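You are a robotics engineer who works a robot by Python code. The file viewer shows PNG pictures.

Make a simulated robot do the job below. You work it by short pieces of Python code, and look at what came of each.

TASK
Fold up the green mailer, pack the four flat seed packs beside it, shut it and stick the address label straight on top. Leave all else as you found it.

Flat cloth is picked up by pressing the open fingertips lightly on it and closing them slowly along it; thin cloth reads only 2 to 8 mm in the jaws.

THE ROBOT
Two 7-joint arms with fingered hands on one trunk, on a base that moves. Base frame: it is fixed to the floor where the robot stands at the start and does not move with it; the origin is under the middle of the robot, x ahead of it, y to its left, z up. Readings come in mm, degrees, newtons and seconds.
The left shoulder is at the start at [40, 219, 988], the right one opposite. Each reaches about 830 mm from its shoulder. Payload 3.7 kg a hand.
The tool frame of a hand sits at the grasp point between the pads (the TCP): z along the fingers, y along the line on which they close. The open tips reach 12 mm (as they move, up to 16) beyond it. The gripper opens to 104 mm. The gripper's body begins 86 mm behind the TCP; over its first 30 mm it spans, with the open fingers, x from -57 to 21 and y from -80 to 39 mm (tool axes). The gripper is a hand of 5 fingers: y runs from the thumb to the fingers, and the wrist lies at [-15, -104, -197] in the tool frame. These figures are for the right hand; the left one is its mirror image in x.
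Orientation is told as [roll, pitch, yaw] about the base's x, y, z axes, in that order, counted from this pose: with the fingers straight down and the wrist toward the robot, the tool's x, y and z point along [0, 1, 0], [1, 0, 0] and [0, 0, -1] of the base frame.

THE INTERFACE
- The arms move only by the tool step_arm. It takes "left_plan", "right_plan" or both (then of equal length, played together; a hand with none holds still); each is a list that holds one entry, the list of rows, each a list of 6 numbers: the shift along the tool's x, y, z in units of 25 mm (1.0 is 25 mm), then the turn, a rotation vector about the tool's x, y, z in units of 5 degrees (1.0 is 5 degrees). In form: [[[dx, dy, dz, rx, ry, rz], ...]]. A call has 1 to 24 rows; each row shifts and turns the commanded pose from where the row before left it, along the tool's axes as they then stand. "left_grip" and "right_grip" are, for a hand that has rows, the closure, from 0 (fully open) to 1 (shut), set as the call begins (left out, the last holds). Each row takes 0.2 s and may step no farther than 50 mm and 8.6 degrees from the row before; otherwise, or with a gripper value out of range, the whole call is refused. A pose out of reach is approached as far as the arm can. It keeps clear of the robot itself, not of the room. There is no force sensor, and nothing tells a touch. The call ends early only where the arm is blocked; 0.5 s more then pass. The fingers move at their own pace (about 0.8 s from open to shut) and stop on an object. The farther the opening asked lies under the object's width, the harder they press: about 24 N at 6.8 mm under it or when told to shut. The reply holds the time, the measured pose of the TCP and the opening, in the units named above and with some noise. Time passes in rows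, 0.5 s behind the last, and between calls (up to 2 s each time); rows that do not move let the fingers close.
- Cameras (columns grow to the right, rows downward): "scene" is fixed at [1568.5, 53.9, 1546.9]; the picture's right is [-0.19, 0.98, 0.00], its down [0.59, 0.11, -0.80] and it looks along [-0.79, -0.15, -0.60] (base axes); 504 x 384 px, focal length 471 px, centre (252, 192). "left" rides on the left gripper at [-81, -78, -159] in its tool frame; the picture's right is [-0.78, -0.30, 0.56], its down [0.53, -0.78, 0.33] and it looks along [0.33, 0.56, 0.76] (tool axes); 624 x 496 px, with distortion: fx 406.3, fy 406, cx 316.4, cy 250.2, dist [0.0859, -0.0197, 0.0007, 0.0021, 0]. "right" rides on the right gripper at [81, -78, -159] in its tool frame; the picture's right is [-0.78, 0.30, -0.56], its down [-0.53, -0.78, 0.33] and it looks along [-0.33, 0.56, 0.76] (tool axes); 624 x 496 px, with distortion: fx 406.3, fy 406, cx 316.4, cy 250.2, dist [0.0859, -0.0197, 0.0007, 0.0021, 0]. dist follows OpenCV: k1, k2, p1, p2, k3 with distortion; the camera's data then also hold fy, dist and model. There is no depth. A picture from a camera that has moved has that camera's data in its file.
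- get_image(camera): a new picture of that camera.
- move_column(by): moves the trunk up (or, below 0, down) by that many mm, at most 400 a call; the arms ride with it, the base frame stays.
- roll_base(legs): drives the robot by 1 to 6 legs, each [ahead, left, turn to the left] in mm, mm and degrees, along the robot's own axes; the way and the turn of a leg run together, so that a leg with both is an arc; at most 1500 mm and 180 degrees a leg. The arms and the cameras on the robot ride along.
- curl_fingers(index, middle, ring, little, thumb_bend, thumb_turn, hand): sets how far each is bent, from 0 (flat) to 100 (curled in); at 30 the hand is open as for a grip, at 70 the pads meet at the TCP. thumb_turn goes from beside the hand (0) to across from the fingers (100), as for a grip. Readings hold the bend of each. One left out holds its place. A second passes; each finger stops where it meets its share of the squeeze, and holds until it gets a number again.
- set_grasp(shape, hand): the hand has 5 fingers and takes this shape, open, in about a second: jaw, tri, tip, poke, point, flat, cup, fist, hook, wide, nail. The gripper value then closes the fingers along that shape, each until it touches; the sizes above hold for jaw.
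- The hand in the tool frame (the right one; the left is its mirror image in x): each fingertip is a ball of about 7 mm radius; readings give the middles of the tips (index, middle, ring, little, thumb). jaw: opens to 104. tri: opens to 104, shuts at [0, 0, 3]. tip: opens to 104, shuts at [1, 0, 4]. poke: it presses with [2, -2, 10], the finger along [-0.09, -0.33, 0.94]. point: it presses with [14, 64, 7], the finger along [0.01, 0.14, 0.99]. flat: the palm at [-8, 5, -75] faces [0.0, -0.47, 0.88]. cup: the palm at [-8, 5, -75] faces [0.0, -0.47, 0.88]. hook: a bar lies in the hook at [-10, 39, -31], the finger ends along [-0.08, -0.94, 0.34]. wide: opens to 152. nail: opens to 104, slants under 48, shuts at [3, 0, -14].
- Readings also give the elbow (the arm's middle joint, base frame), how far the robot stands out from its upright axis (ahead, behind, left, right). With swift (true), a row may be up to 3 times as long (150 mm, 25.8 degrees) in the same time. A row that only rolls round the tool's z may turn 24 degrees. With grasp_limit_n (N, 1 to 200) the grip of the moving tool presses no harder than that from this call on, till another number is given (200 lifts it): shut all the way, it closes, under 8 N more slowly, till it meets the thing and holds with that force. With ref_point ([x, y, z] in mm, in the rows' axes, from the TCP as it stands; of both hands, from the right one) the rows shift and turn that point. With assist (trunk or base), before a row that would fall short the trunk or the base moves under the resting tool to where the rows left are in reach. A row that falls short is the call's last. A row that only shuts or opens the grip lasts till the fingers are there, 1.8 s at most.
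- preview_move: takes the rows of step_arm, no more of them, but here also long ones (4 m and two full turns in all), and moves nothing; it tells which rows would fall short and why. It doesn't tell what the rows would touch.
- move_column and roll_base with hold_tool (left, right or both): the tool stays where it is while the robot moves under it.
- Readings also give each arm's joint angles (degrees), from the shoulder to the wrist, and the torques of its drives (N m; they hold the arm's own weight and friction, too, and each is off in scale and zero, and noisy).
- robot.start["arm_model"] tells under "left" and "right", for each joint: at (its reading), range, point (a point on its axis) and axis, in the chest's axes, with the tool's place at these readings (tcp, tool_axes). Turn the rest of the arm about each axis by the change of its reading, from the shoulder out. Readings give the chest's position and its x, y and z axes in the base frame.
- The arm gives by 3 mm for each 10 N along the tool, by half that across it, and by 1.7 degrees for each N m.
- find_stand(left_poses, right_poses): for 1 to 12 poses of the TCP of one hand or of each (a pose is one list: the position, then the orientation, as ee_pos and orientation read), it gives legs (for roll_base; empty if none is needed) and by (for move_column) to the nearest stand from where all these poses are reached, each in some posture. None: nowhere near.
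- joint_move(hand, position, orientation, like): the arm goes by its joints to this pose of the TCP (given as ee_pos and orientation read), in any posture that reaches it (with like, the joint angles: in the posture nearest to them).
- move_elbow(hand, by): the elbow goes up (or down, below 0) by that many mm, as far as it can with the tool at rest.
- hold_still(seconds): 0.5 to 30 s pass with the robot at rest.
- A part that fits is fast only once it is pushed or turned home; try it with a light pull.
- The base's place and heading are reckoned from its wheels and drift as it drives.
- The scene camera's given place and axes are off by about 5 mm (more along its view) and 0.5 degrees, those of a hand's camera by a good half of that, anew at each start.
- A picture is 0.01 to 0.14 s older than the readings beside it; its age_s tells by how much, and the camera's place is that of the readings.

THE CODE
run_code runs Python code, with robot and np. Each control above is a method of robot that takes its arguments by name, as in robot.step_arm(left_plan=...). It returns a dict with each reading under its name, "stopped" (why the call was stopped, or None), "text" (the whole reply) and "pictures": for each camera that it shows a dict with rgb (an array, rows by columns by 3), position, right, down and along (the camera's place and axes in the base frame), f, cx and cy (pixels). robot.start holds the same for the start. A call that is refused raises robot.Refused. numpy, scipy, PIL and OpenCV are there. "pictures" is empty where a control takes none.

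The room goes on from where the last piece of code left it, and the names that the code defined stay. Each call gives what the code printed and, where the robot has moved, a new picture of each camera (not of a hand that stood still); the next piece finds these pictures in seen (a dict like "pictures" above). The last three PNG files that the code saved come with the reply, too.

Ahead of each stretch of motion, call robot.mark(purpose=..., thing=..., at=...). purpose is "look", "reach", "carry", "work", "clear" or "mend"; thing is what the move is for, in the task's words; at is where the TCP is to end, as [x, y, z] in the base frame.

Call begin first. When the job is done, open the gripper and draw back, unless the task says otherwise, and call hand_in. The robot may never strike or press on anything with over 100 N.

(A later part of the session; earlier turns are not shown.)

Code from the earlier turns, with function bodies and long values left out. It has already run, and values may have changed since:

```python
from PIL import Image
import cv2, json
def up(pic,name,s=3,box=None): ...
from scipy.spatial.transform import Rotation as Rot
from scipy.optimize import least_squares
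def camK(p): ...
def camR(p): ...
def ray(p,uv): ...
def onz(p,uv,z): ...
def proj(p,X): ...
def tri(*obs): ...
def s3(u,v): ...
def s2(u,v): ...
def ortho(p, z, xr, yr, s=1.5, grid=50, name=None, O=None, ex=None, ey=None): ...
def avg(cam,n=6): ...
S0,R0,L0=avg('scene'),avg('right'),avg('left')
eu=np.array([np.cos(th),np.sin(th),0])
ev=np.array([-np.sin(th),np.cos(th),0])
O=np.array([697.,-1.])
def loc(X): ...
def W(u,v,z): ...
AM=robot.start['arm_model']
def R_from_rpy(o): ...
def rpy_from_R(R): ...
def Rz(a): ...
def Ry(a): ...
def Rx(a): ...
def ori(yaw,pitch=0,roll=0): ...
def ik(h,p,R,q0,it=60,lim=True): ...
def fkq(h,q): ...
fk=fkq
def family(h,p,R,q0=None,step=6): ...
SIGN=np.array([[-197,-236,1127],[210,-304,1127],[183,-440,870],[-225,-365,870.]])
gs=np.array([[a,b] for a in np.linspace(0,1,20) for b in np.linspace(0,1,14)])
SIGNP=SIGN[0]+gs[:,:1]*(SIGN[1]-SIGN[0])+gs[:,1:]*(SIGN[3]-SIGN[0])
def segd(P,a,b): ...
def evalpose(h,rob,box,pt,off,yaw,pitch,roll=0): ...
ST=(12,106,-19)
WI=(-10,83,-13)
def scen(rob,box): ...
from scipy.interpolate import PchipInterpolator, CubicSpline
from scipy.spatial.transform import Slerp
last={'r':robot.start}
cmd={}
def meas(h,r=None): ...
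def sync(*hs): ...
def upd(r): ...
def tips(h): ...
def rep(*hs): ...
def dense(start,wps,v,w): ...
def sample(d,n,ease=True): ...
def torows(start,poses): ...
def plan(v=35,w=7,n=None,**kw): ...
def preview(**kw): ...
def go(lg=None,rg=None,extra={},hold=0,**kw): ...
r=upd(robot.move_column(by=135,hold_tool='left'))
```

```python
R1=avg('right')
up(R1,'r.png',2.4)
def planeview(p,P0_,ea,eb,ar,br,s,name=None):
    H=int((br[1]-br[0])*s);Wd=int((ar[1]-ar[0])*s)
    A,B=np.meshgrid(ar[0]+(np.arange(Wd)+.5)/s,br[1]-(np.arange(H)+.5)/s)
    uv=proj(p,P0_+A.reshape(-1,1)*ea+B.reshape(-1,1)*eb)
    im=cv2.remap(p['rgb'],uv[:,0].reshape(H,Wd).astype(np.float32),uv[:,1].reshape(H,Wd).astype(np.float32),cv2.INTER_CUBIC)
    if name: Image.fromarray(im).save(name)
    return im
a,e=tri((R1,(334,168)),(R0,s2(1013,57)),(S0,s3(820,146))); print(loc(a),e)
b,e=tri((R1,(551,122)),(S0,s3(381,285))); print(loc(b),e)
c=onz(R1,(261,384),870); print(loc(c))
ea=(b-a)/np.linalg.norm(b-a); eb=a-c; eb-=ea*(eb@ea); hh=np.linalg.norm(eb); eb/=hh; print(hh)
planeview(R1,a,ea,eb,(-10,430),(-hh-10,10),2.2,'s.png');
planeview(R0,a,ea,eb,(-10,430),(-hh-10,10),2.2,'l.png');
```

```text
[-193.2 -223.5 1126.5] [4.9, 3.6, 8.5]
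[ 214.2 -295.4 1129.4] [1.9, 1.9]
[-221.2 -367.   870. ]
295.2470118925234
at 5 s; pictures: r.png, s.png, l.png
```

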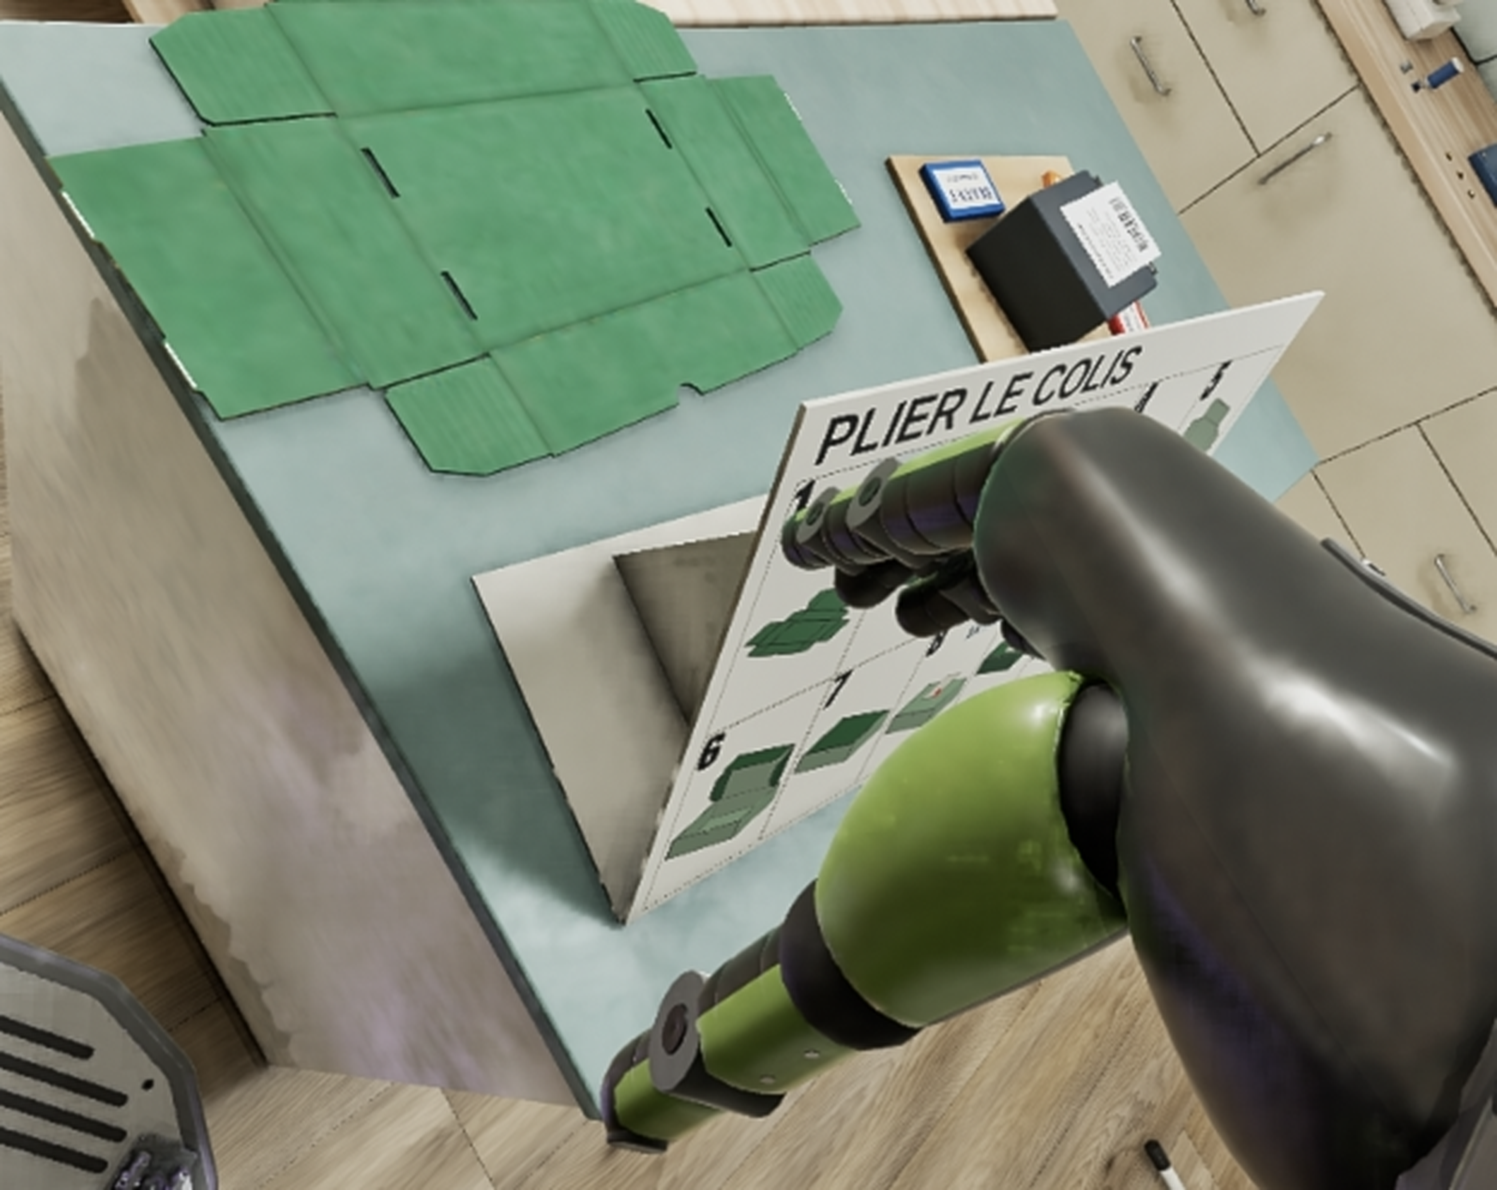

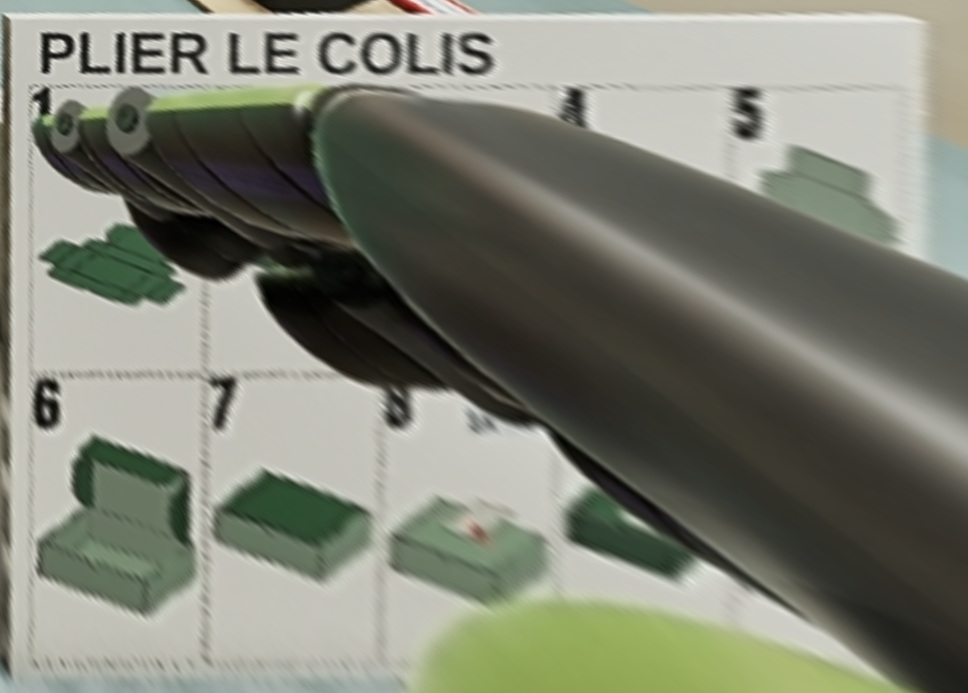

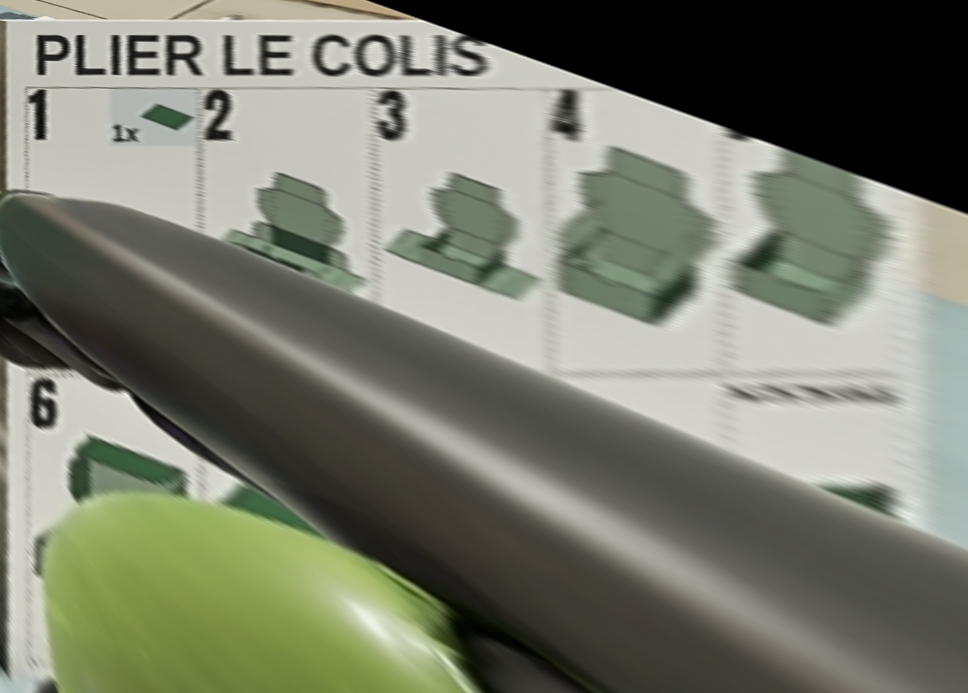

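```python
print(loc(onz(R1,(1160/2.4,1150/2.4),8)))
robot.mark(purpose='reach',thing='green mailer',at=[540,180,987])
r=upd(robot.roll_base(legs=[[-45,288,-28.8]])); print(r['text']); sync()
x,y,hd=r['robot x, y, heading']; print(loc([x,y,0]))
```

```text
[  788.4 -1526.5     8. ]
time_s: 7.2
left_ee_pos: [557.2, 210.0, 988.0]
left_orientation: [-0.2, 0.2, -29.3]
left_finger_gap: 103.3
left_shape: jaw
left_bend: [30.0, 30.0, 30.0, 30.0, 30.0, 97.0]
left_fingertips: [[-5.9, 57.2, 3.5], [11.0, 58.7, 3.2], [28.0, 60.0, -0.1], [42.6, 57.5, -19.4], [0.0, -59.2, 2.0]]
left_joint angles: [65.4, 49.6, -62.4, 117.0, 47.2, -85.7, 59.3]
left_joint torques: [8.95, 2.48, 9.68, 1.91, -0.73, 0.4, 0.14]
left_elbow: [459.3, 559.0, 1118.2]
right_ee_pos: [220.3, 60.5, 1168.0]
right_orientation: [0.0, 0.1, -29.2]
right_finger_gap: 103.5
right_shape: jaw
right_bend: [30.0, 30.0, 30.0, 30.0, 30.0, 97.0]
right_fingertips: [[6.5, 58.5, 3.2], [-10.0, 58.7, 4.1], [-28.2, 59.1, -0.2], [-42.4, 57.0, -19.3], [0.1, -59.4, 2.5]]
right_joint angles: [118.4, 36.3, -66.9, 142.7, -79.8, 106.3, -73.4]
right_joint torques: [9.56, -1.96, 4.14, -4.43, -0.63, 0.28, -0.22]
right_elbow: [70.9, -189.8, 1332.5]
trunk travel left (down, up): [-438.0, 34.0]
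robot x, y, heading: [27.0, 285.4, -29.0]
stands out: [575.0, 316.0, 524.0, 462.0]
chest position: [29.2, 285.7, 1200.4]
chest axes: [[0.8733, -0.4872, -0.002], [0.4872, 0.8733, -0.0012], [0.0024, 0.0001, 1.0]]
[-725.1  -71.8    0. ]
at 7 s; pictures: scene, right, left
```

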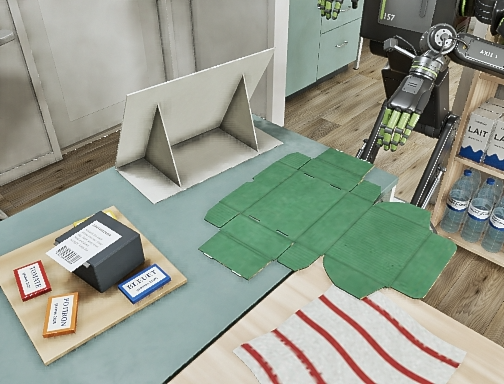

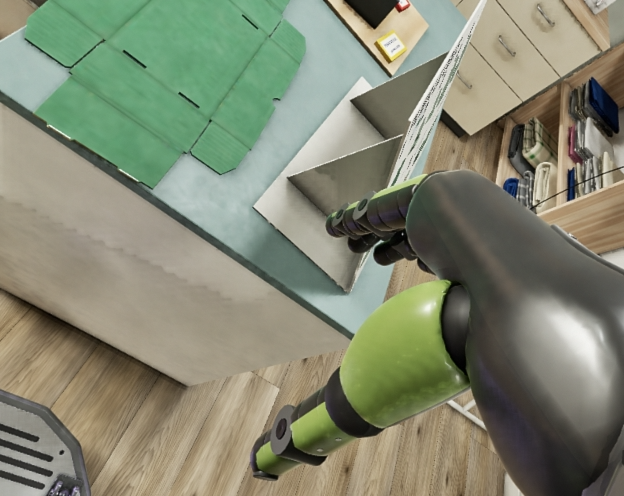

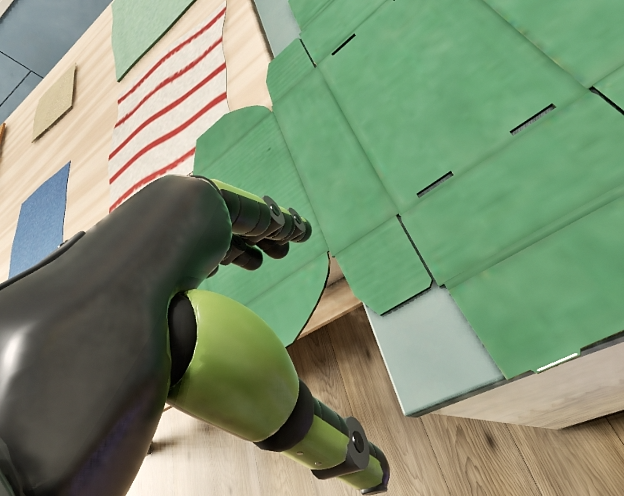

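```python
R2=avg('right'); L2=avg('left'); S2=avg('scene'); st2=dict(last['r'])
ortho(R1,870,(-300,300),(-250,350),2,name='s.png',O=O,ex=eu,ey=ev);
ortho(R2,870,(-300,300),(-250,350),2,name='r.png',O=O,ex=eu,ey=ev);
ortho(L2,870,(-300,300),(-250,350),2,name='l.png',O=O,ex=eu,ey=ev);
```

```text
at 7 s; pictures: s.png, r.png, l.png
```

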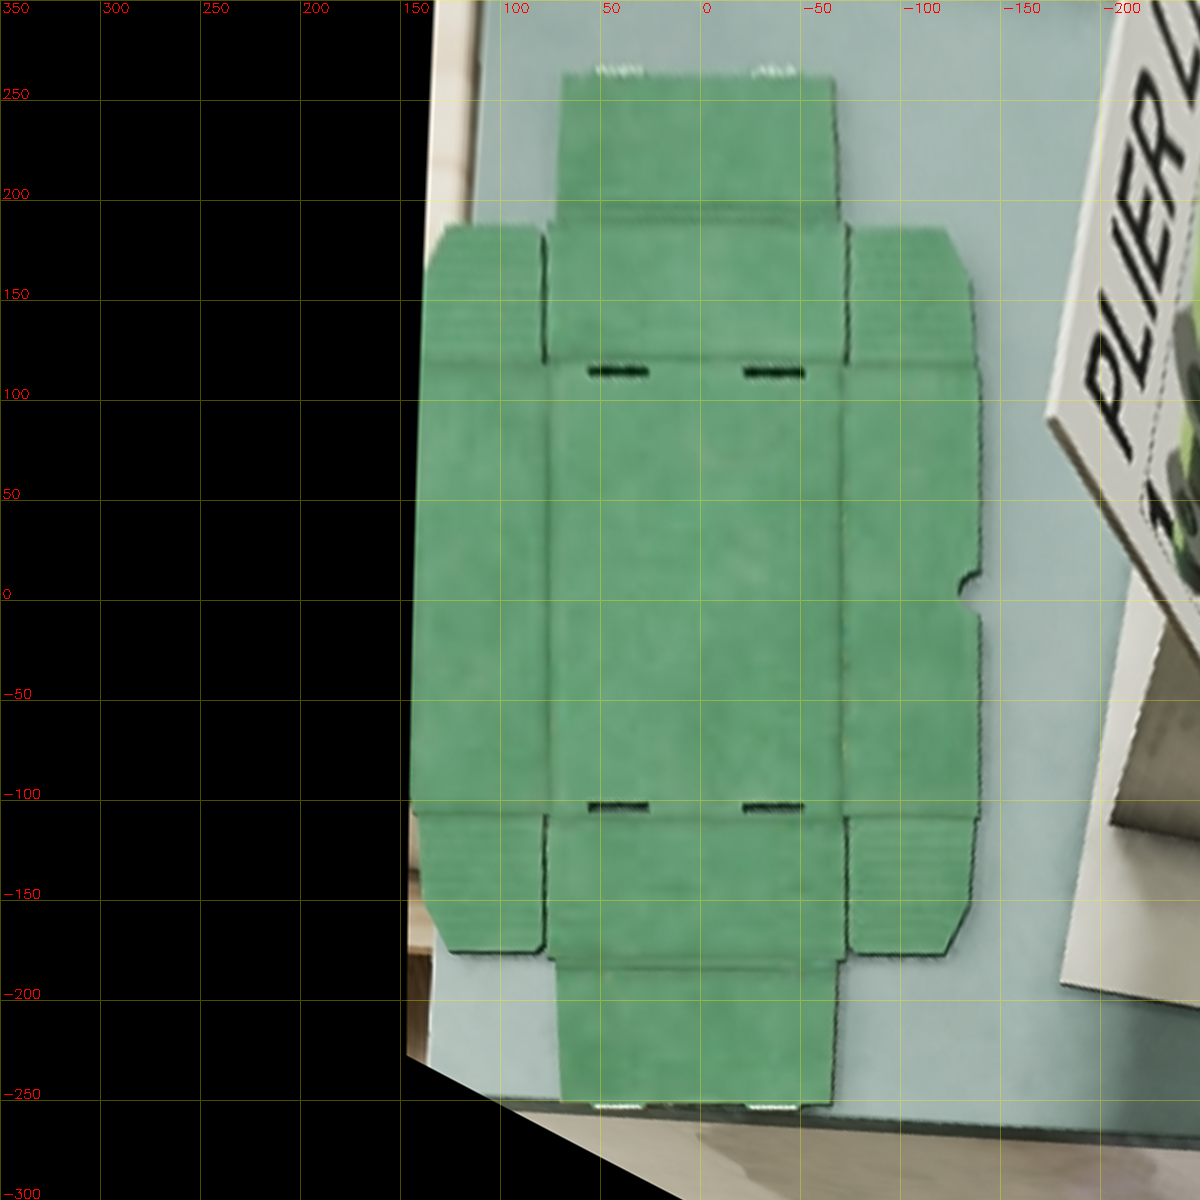

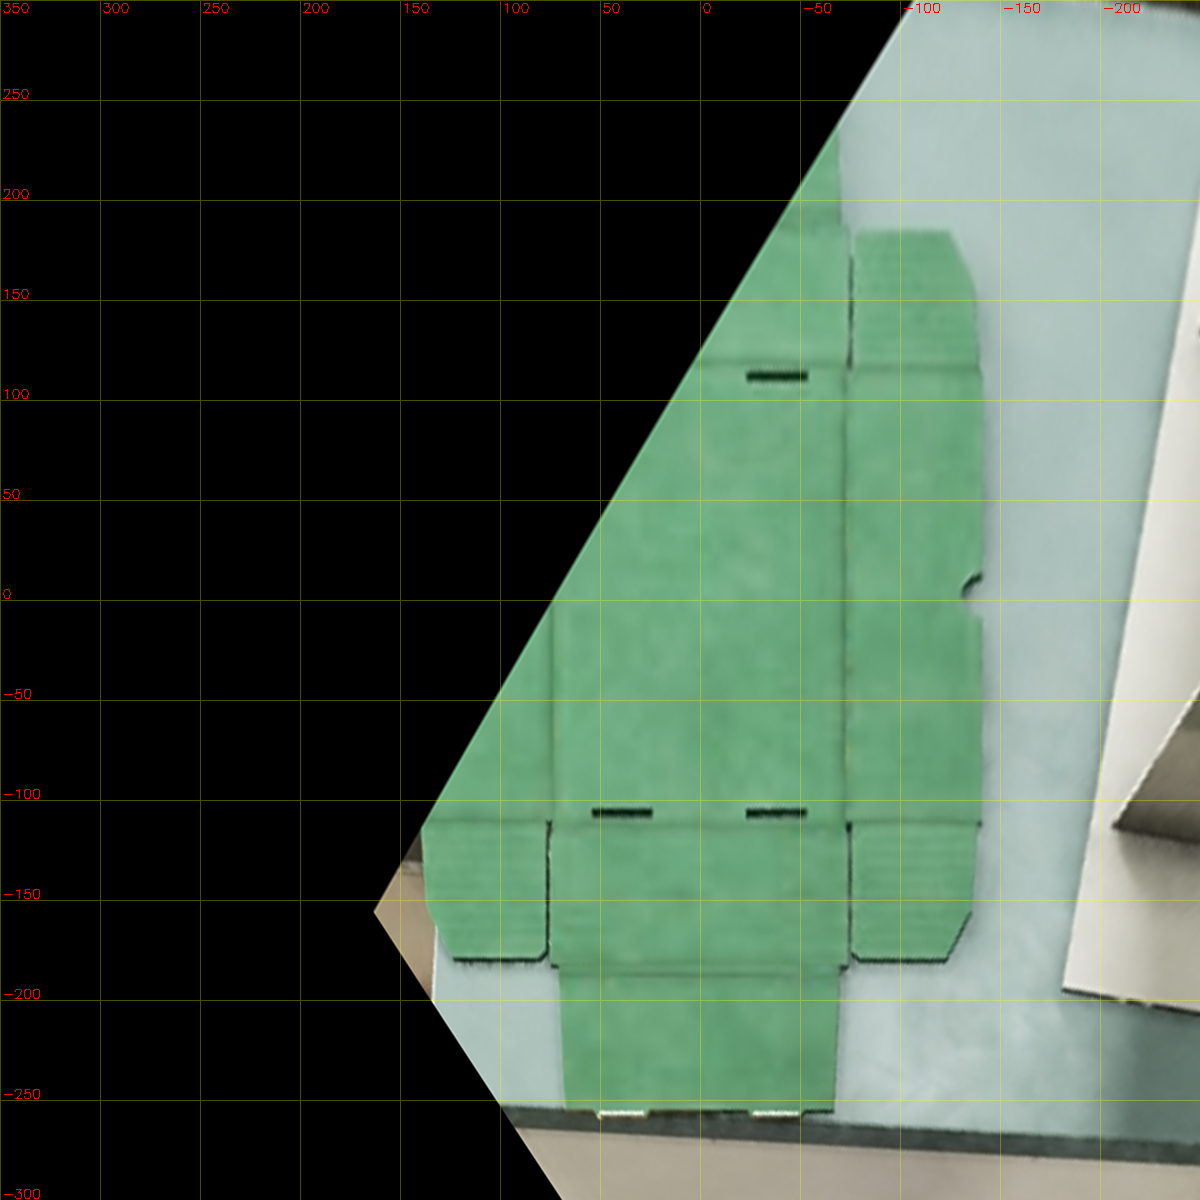

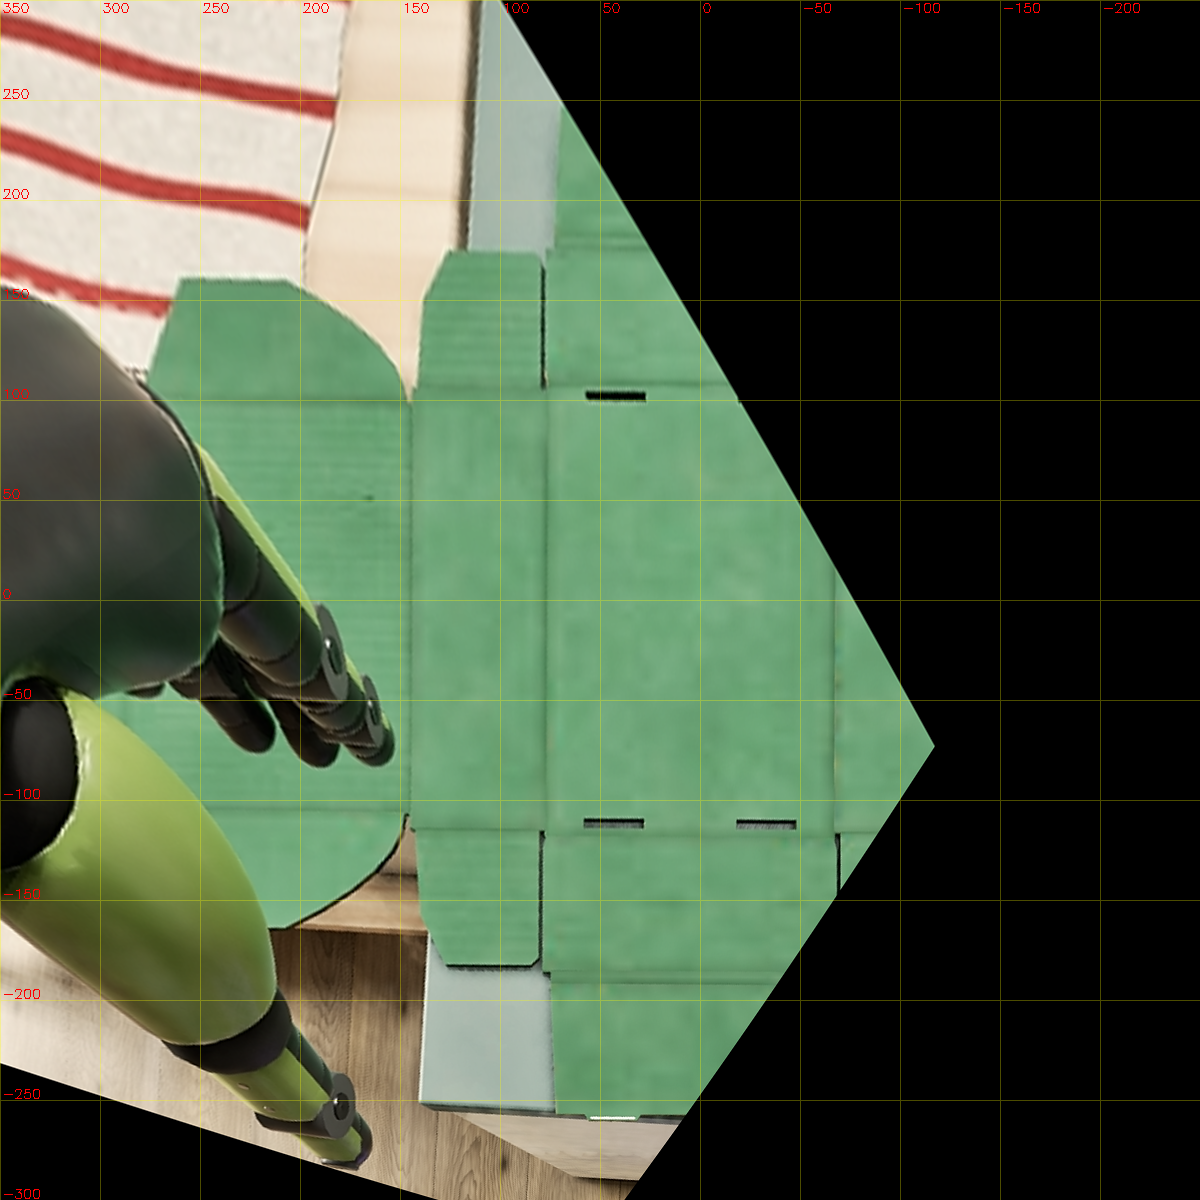

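```python
picks={
'R1':(R1,350,dict(sNL=(618,805),sNR=(773,807),sFL=(618,371),sFR=(774,372),cNL=(545,814),cNR=(846,816),cFL=(545,363),cFR=(847,364),tNL=(561,1102),tNR=(831,1104),tFL=(563,73),tFR=(833,77),eNL=(450,950),eNR=(944,953),eFL=(446,226),eFR=(944,228),wNR=(979,817),wFR=(979,370))),
'R2':(R2,350,dict(sNL=(622,812),sNR=(776,812),sFR=(777,376),cNL=(549,821),cNR=(849,822),cFR=(851,368),tNL=(566,1108),tNR=(833,1110),eNL=(454,957),eNR=(946,958),eFR=(948,231),wNR=(981,823),wFR=(981,374))),
'L2':(L2,350,dict(sNL=(614,824),sNR=(766,825),sFL=(616,396),cNL=(542,831),cNR=(838,833),cFL=(544,388),tNL=(556,1113),eNL=(447,964),eFL=(449,251),lNL=(408,813),lFL=(409,403))),
'S0':(S0,400,dict(sNL=(736,816),sNR=(890,816),sFL=(734,378),sFR=(889,378),cNL=(663,823),cNR=(965,822),cFL=(661,366),cFR=(966,367),tNL=(682,1111),tNR=(953,1113),tFL=(672,78),tFR=(943,77),eNL=(568,962),eNR=(1069,963),eFR=(1058,232))),
'R0':(R0,400,dict(sNR=(876,811),sFR=(875,376),cNR=(948,821),cFR=(948,370),tNR=(935,1107),tFR=(934,80),eNR=(1046,957),eFR=(1046,232),wNR=(1080,823),wFR=(1080,372))),
'L0':(L0,400,dict(sNL=(720,829),sNR=(872,830),cNL=(648,836),tNL=(660,1118),eNL=(552,968),lNL=(514,818),lFL=(515,408)))}
obs=[]
for k,(p,vm,d) in picks.items():
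    for f,(c,r_) in d.items(): obs.append((k,f,proj(p,W(300-r_/2,vm-c/2,870))[0]))
def corr(p,x):
    q=dict(p); R=camR(p); q['position']=p['position']+R.T@x[:3]; R2_=Rot.from_rotvec(np.radians(x[3:6])).as_matrix().T@R
    q['right'],q['down'],q['along']=R2_; return q
def odo(p,x,c):
    q=dict(p); M=Rz(x[2]); q['position']=M@(p['position']-c)+c+[x[0],x[1],0]
    for k in('right','down','along'): q[k]=M@p[k]
    return q
dims0=dict(s=(109,38.7),c=(113,75.3),t=(256,67.5),e=(181,123),w=(112,141.5),l=(104,143)); dk=list(dims0)
C2=np.array([27,285.4,0])
def unpack(x): return x[:6],x[6:12],x[12:18],x[18:21],x[21:25],x[25:37].reshape(6,2),x[37:].reshape(6,6)
def cams(x):
    xl,xr,xs,xo,xb,dm,xv=unpack(x); out={}
    for i,(k,(p,_,_)) in enumerate(picks.items()):
        q=corr(p,{'L':xl,'R':xr,'S':xs}[k[0]]+xv[i])
        if k[1]!='2': q=odo(q,xo,C2)   # express all in the frame of the present stand
        out[k]=q
    return out
def resid(x):
    xl,xr,xs,xo,xb,dm,xv=unpack(x); cs=cams(x); res=[]
    for k,f,uv in obs:
        a,b=dm[dk.index(f[0])]; X=np.array([xb[0],xb[1],xb[2]])+Rz(xb[3])@[a*(1 if f[1]=='F' else -1),b*(1 if f[2]=='L' else -1),0]
        res+=list((proj(cs[k],X)[0]-uv)/.5)
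    pr=np.array([2,2,2,.25,.25,.25])
    return np.r_[res,xl/pr,xr/pr,xs/[4,4,7,.4,.4,.4],xo/[3,3,.3],(xv/[.4,.4,.4,.04,.04,.04]).ravel()]
x0=np.r_[np.zeros(21),697,0,870,-28.8,np.array(list(dims0.values())).ravel(),np.zeros(36)]
sol=least_squares(resid,x0); xl,xr,xs,xo,xb,dm,xv=unpack(sol.x); sd=np.sqrt(np.diag(np.linalg.inv(sol.jac.T@sol.jac)))
np.set_printoptions(precision=2)
print('left',xl,'right',xr,'scene',xs,'odo',xo,'blank',xb,sd[21:25],dict(zip(dk,dm)),'rms',np.sqrt(np.mean(sol.fun[:2*len(obs)]**2))*.5,sep='\n')
np.set_printoptions(precision=1)
```

```text
left
[ 0.96 -2.41  0.14 -0.13  0.16 -0.21]
right
[-1.76  0.31 -1.25 -0.35 -0.18 -0.19]
scene
[ 1.69 -0.34  2.59 -0.38  0.28  0.28]
odo
[-0.08 -0.42  0.06]
blank
[698.99  -0.13 863.8  -28.9 ]
[1.95 1.7  2.01 0.15]
{'s': array([108.74,  38.84]), 'c': array([112.87,  75.51]), 't': array([256.8 ,  67.85]), 'e': array([180.83, 124.03]), 'w': array([112.55, 141.51]), 'l': array([104.26, 144.01])}
rms
0.2793556585586648
at 7 s; pictures: none, as the robot has not moved
```

```python
CAL={'left':xl.copy(),'right':xr.copy(),'scene':xs.copy()}; ODO=[xo.copy(),C2]
def cal(cam,p):
    q=corr(p,CAL[cam])
    return odo(q,*ODO) if cam=='scene' else q
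def shot(cam,n=3): return cal(cam,avg(cam,n))
CS=cams(sol.x)
ZB=864.; ZT=861.
box=dict(x=699.,y=-0.1,yaw=-28.9,z=ZB)
def BW(p,bx=None):
    bx=bx or box; return np.array([bx['x'],bx['y'],bx['z']])+np.array(p,float)@Rz(bx['yaw']).T
def WB(p,bx=None):
    bx=bx or box; return (np.array(p,float)-[bx['x'],bx['y'],bx['z']])@Rz(bx['yaw'])
ANG0=dict(F=0,B=0,eFN=0,eFF=0,eBN=0,eBF=0,oN=0,rN=0,iN=0,oF=0,rF=0,iF=0,lid=0,dN=0,dF=0,tuck=0)
ang=dict(ANG0)
def hinge(P,o,ax,deg): return (np.array(P,float)-o)@Rot.from_rotvec(np.array(ax,float)*np.radians(deg)).as_matrix().T+o
def panels(A):
    out={}; z=lambda L:np.c_[np.array(L,float),np.zeros(len(L))]; HZ=-1.2
    out['base']=z([(-115,-73.5),(115,-73.5),(115,73.5),(-115,73.5)])
    for sa,n in((-1,'N'),(1,'F')):
        for sb in(-1,1): out['slot%s%d'%(n,sb)]=z([(sa*106.5,sb*24),(sa*111,sb*24),(sa*111,sb*54),(sa*106.5,sb*54)])
        f=lambda P:hinge(P,[sa*115,0,HZ],[0,-sa,0],A['o'+n]); g=lambda P:f(hinge(P,[sa*184.3,0,HZ],[0,-sa,0],A['r'+n])); k=lambda P:g(hinge(P,[sa*190,0,HZ],[0,-sa,0],A['i'+n]))
        out['o'+n]=f(z([(sa*115,-74.5),(sa*184.3,-74.5),(sa*184.3,74.5),(sa*115,74.5)]))
        out['r'+n]=g(z([(sa*184.3,-70.5),(sa*190,-70.5),(sa*190,70.5),(sa*184.3,70.5)]))
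        out['i'+n]=k(z([(sa*190,-70.5),(sa*256.8,-67.8),(sa*256.8,-52),(sa*259.5,-50),(sa*259.5,-28),(sa*256.8,-26),(sa*256.8,26),(sa*259.5,28),(sa*259.5,50),(sa*256.8,52),(sa*256.8,67.8),(sa*190,70.5)]))
    for sb,n in((-1,'F'),(1,'B')):
        f=lambda P:hinge(P,[0,sb*73.5,HZ],[sb,0,0],A[n])
        out[n]=f(z([(-112.6,sb*73.5),(112.6,sb*73.5),(112.6,sb*(141.5 if sb<0 else 143)),(-112.6,sb*(141.5 if sb<0 else 143))]))
        for sa,m in((-1,'N'),(1,'F')):
            out['e'+n+m]=f(hinge(z([(sa*112.6,sb*76.5),(sa*177,sb*76.5),(sa*180.8,sb*80),(sa*180.8,sb*124),(sa*156,sb*137),(sa*112.6,sb*139.5)]),[sa*112.6,0,HZ],[0,-sa,0],A['e'+n+m]))
        if sb>0:
            g=lambda P:f(hinge(P,[0,143,HZ],[1,0,0],A['lid']))
            out['lid']=g(z([(-104.3,143),(104.3,143),(104.3,287),(-104.3,287)]))
            out['tuck']=g(hinge(z([(-101,287),(101,287),(101,331),(95,344),(83,349.5),(-83,349.5),(-95,344),(-101,331)]),[0,287,HZ],[1,0,0],A['tuck']))
            for sa,m in((-1,'N'),(1,'F')):
                out['d'+m]=g(hinge(z([(sa*104.3,144),(sa*120,149),(sa*138,162),(sa*154,182),(sa*165,206),(sa*165,260),(sa*104.3,280)]),[sa*104.3,0,HZ],[0,-sa,0],A['d'+m]))
    return out
def overlay(p,name=None,s=2,A=None,bx=None,crop=None,only=None,pts=None,col=(255,0,255)):
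    im=cv2.resize(p['rgb'],None,fx=s,fy=s,interpolation=cv2.INTER_CUBIC); ov=im.copy()
    for k,P in panels(A or ang).items():
        if only is not None and k not in only: continue
        Q=BW(P,bx); Q=np.vstack([np.linspace(Q[i],Q[(i+1)%len(Q)],8) for i in range(len(Q))])
        c=(Q-p['position'])@camR(p).T; ok=(c[:,2]>10)&(np.hypot(c[:,0],c[:,1])<1.3*c[:,2]); uv=((proj(p,Q)+.5)*s-.5)
        for i in range(len(Q)-1):
            if ok[i] and ok[i+1]: cv2.line(ov,tuple((uv[i]*16).astype(int).tolist()),tuple((uv[i+1]*16).astype(int).tolist()),col,1,cv2.LINE_AA,4)
    if pts is not None:
        for u in (proj(p,pts)+.5)*s: cv2.circle(ov,(int(u[0]),int(u[1])),3,(255,0,0),-1)
    im=cv2.addWeighted(im,.3,ov,.7,0)
    if crop: im=im[int(crop[1]*s):int(crop[3]*s),int(crop[0]*s):int(crop[2]*s)]
    if name: Image.fromarray(im).save(name)
    return im
for n,k,uv in [('corner','L2',(406,415)),('left edge','L2',(363,305)),('left edge','L2',(254,0)),('near edge','R2',(353,333)),('near edge','R2',(0,95)),('plate','R2',(253,206)),('plate','R2',(362,77)),('plate','R2',(347,291))]:
    print(n,loc(onz(CS[k],uv,ZT)))
overlay(CS['L2'],'l.png'); overlay(CS['R1'],'r.png')
tb=W(-152,22,ZB); box1=dict(x=tb[0],y=tb[1],yaw=-28.8-28,z=ZB)
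overlay(CS['S0'],'s.png',3,bx=box1);
```

```text
corner [-250.   139.6  861. ]
left edge [-164.4  136.7  861. ]
left edge [328.5 108.5 861. ]
near edge [-279.5 -398.9  861. ]
near edge [-257.2  100.7  861. ]
plate [-192.1 -182.2  861. ]
plate [ 219.  -256.2  861. ]
plate [-224.2 -368.7  861. ]
at 7 s; pictures: l.png, r.png, s.png
```

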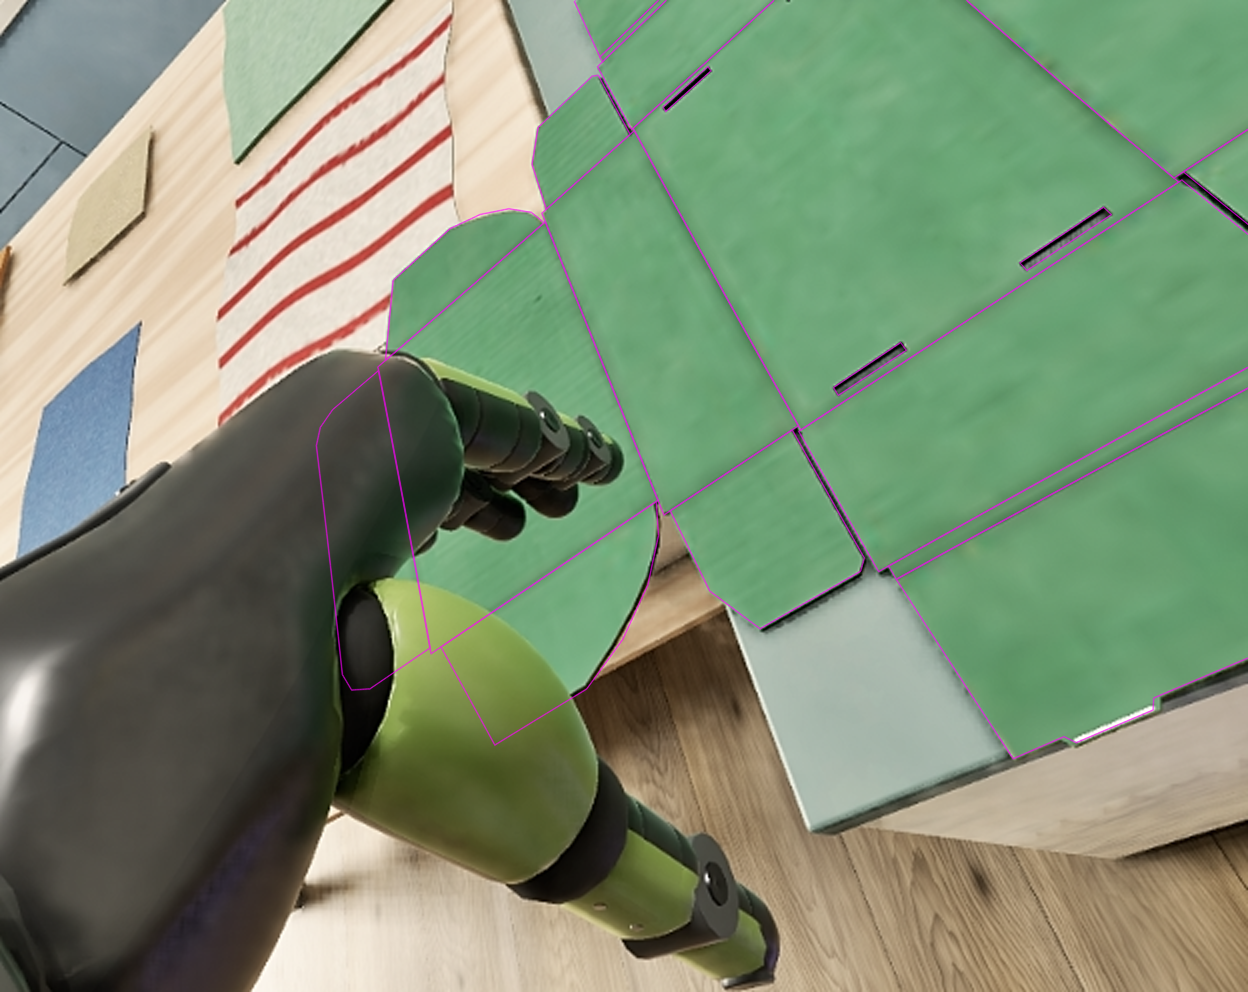

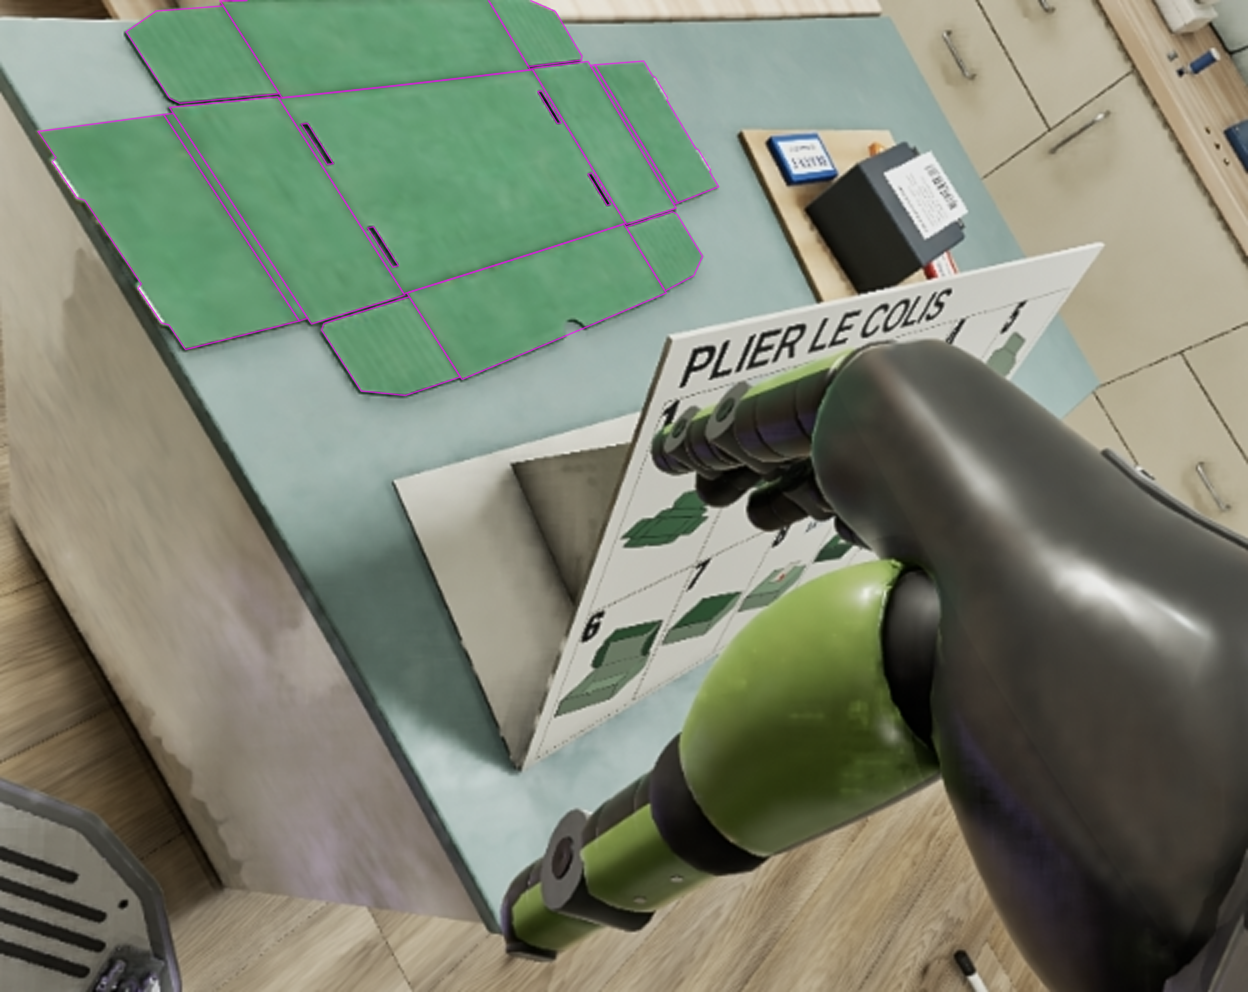

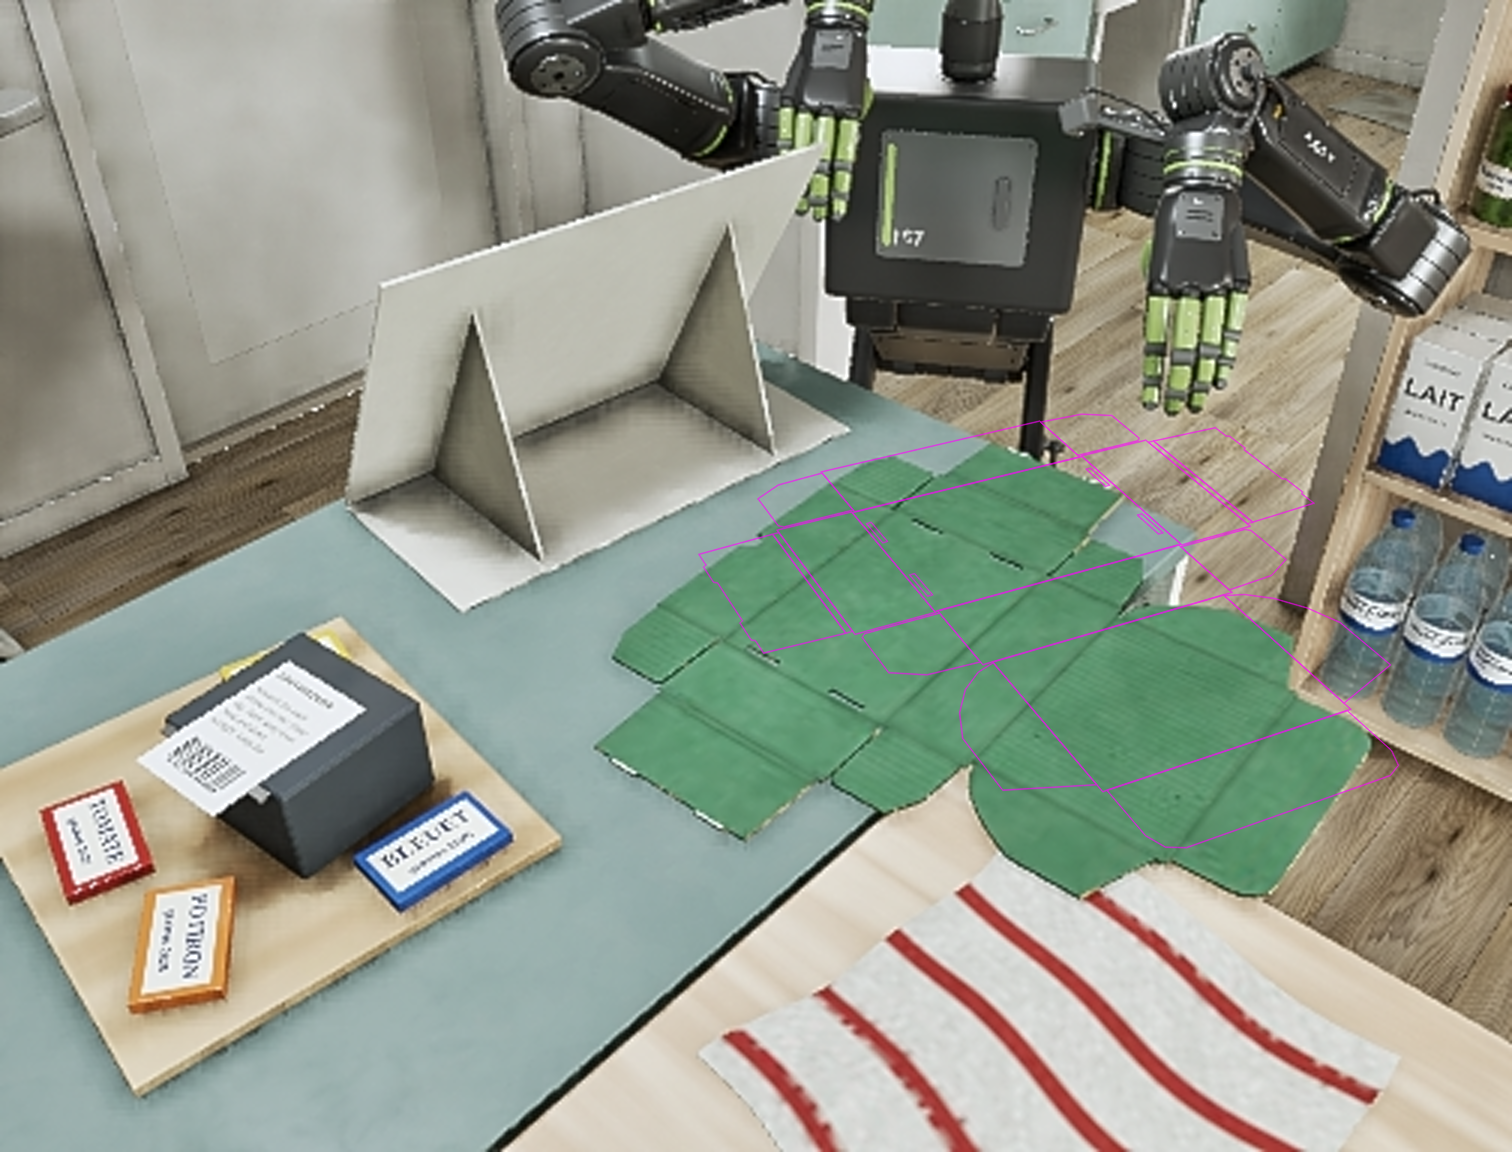

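```python
def BO(yaw,pitch=0,roll=0,bx=None): return ori((bx or box)['yaw']+yaw,pitch,roll)
robot.mark(purpose='reach',thing='green mailer',at=list(BW([-20,12,17])))
r=upd(robot.curl_fingers(index=0,middle=100,ring=100,little=100,hand='right')); print(r['right_fingertips'],r['right_bend'])
sync()
wp=[(BW([-60,22,75]),BO(-16)),(BW([-20,12,17]),BO(-20))]
preview(left=wp)
go(left=wp,v=[35,18]); rep()
print(WB(tips('left')))
```

```text
[[9.4, 78.7, -8.2], [-10.5, -12.0, -23.2], [-25.0, -14.3, -20.6], [-35.6, -8.2, -14.9], [0.3, -59.1, 2.2]] [14.0, 83.0, 81.0, 76.0, 33.0, 97.0]
rows 9 ['every row is in reach', 'left fingertips at the last pose, as now bent (base frame): [[721.0, -27.0, 880.0], [734.0, -16.0, 879.0], [747.0, -6.0, 883.0], [757.0, 6.0, 902.0], [648.0, 65.0, 881.0]]']
left P [687.5  19.2 883.9] err [ 0.2 -0.9  2.9] [ 0.1 -0.3  0.4] gap 103.8 bend [30.0, 30.0, 30.0, 30.0, 30.0, 97.0] 
   q [70.3, 10.1, -65.7, 40.9, 55.4, -51.4, 10.0] elbow [448.3, 345.3, 1103.1]
right P [ 217.6   59.7 1168.7] err [-0.4 -1.4 -0.4] [ 0.1  0.  -0. ] gap 143.0 bend [0.0, 100.0, 100.0, 93.0, 30.0, 97.0] 
   q [118.8, 36.2, -66.5, 142.8, -79.1, 106.5, -73.2] elbow [71.3, -189.3, 1336.0]
t 12.7 chest [30.2, 282.2, 1200.2] base [27.0, 285.4, -29.0]
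[[ 32.5 -13.4  16.5]
 [ 39.6   2.   16.9]
 [ 46.5  17.6  20.3]
 [ 49.   32.1  39.6]
 [-75.2  31.2  17.8]]
at 13 s; pictures: scene, right, left
```

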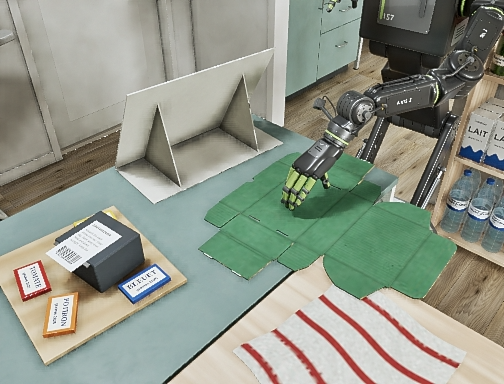

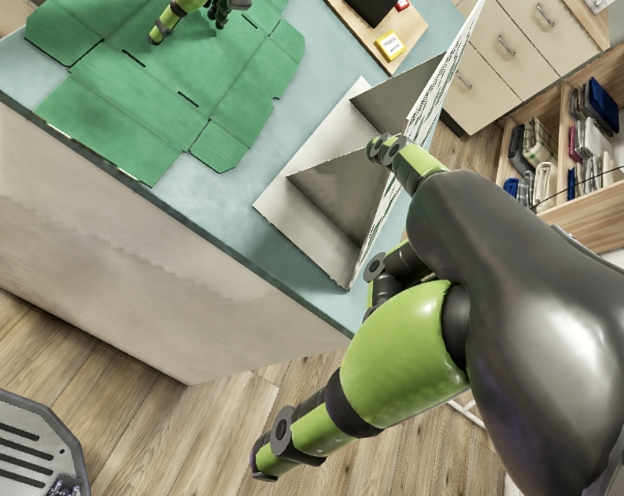

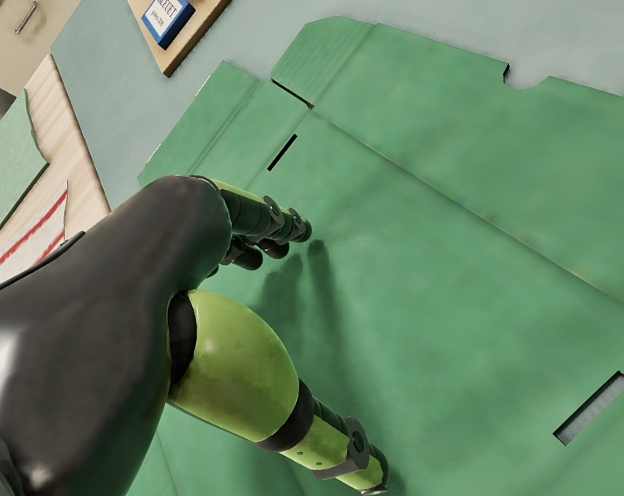

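```python
L3=shot('left'); overlay(L3,'l.png',2); print(last['r']['right_fingertips'], last['r']['left_joint torques'])
def fitbox(views,bx=None,free=('x','y','yaw'),A=None):
    # views: [(pic,[(boxpoint,uv),...])]
    bx=dict(bx or box)
    def f(x):
        b={**bx,**dict(zip(free,x))}; return np.concatenate([(proj(p,BW(np.array([o[0] for o in ob],float),b))-np.array([o[1] for o in ob])).ravel() for p,ob in views])
    s=least_squares(f,[bx[k] for k in free]); print('res',s.fun.round(1)); return {**bx,**dict(zip(free,map(float,s.x)))}
print(fitbox([(L3,[((108.7,-38.8,0),(282.5,152)),((112.9,-75.5,0),(312,106.5)),((180.8,-124,0),(302,24)),((112.5,-141.5,0),(377,24)),((256.8,-67.8,0),(224,60.5)),((-106.5,-24,0),(553.5,433)),((-111,-24,0),(566,446))])],free=('x','y','yaw','z')))
```

```text
[[10.4, 96.1, -24.2], [-8.6, -6.7, -56.6], [-25.6, -8.7, -63.3], [-33.3, -18.9, -53.3], [0.3, -59.1, 2.2]] [13.64, 0.19, 6.04, 2.55, -0.04, 0.81, 0.08]
res [-0.8  1.1  0.   0.9  3.1  0.3 -0.5 -0.9 -2.  -0.8 -0.1  0.5  0.1 -0.8]
{'x': 697.683165207351, 'y': -1.4505989409019189, 'yaw': -28.800063683032434, 'z': 863.3222696225534}
at 13 s; pictures: l.png
```

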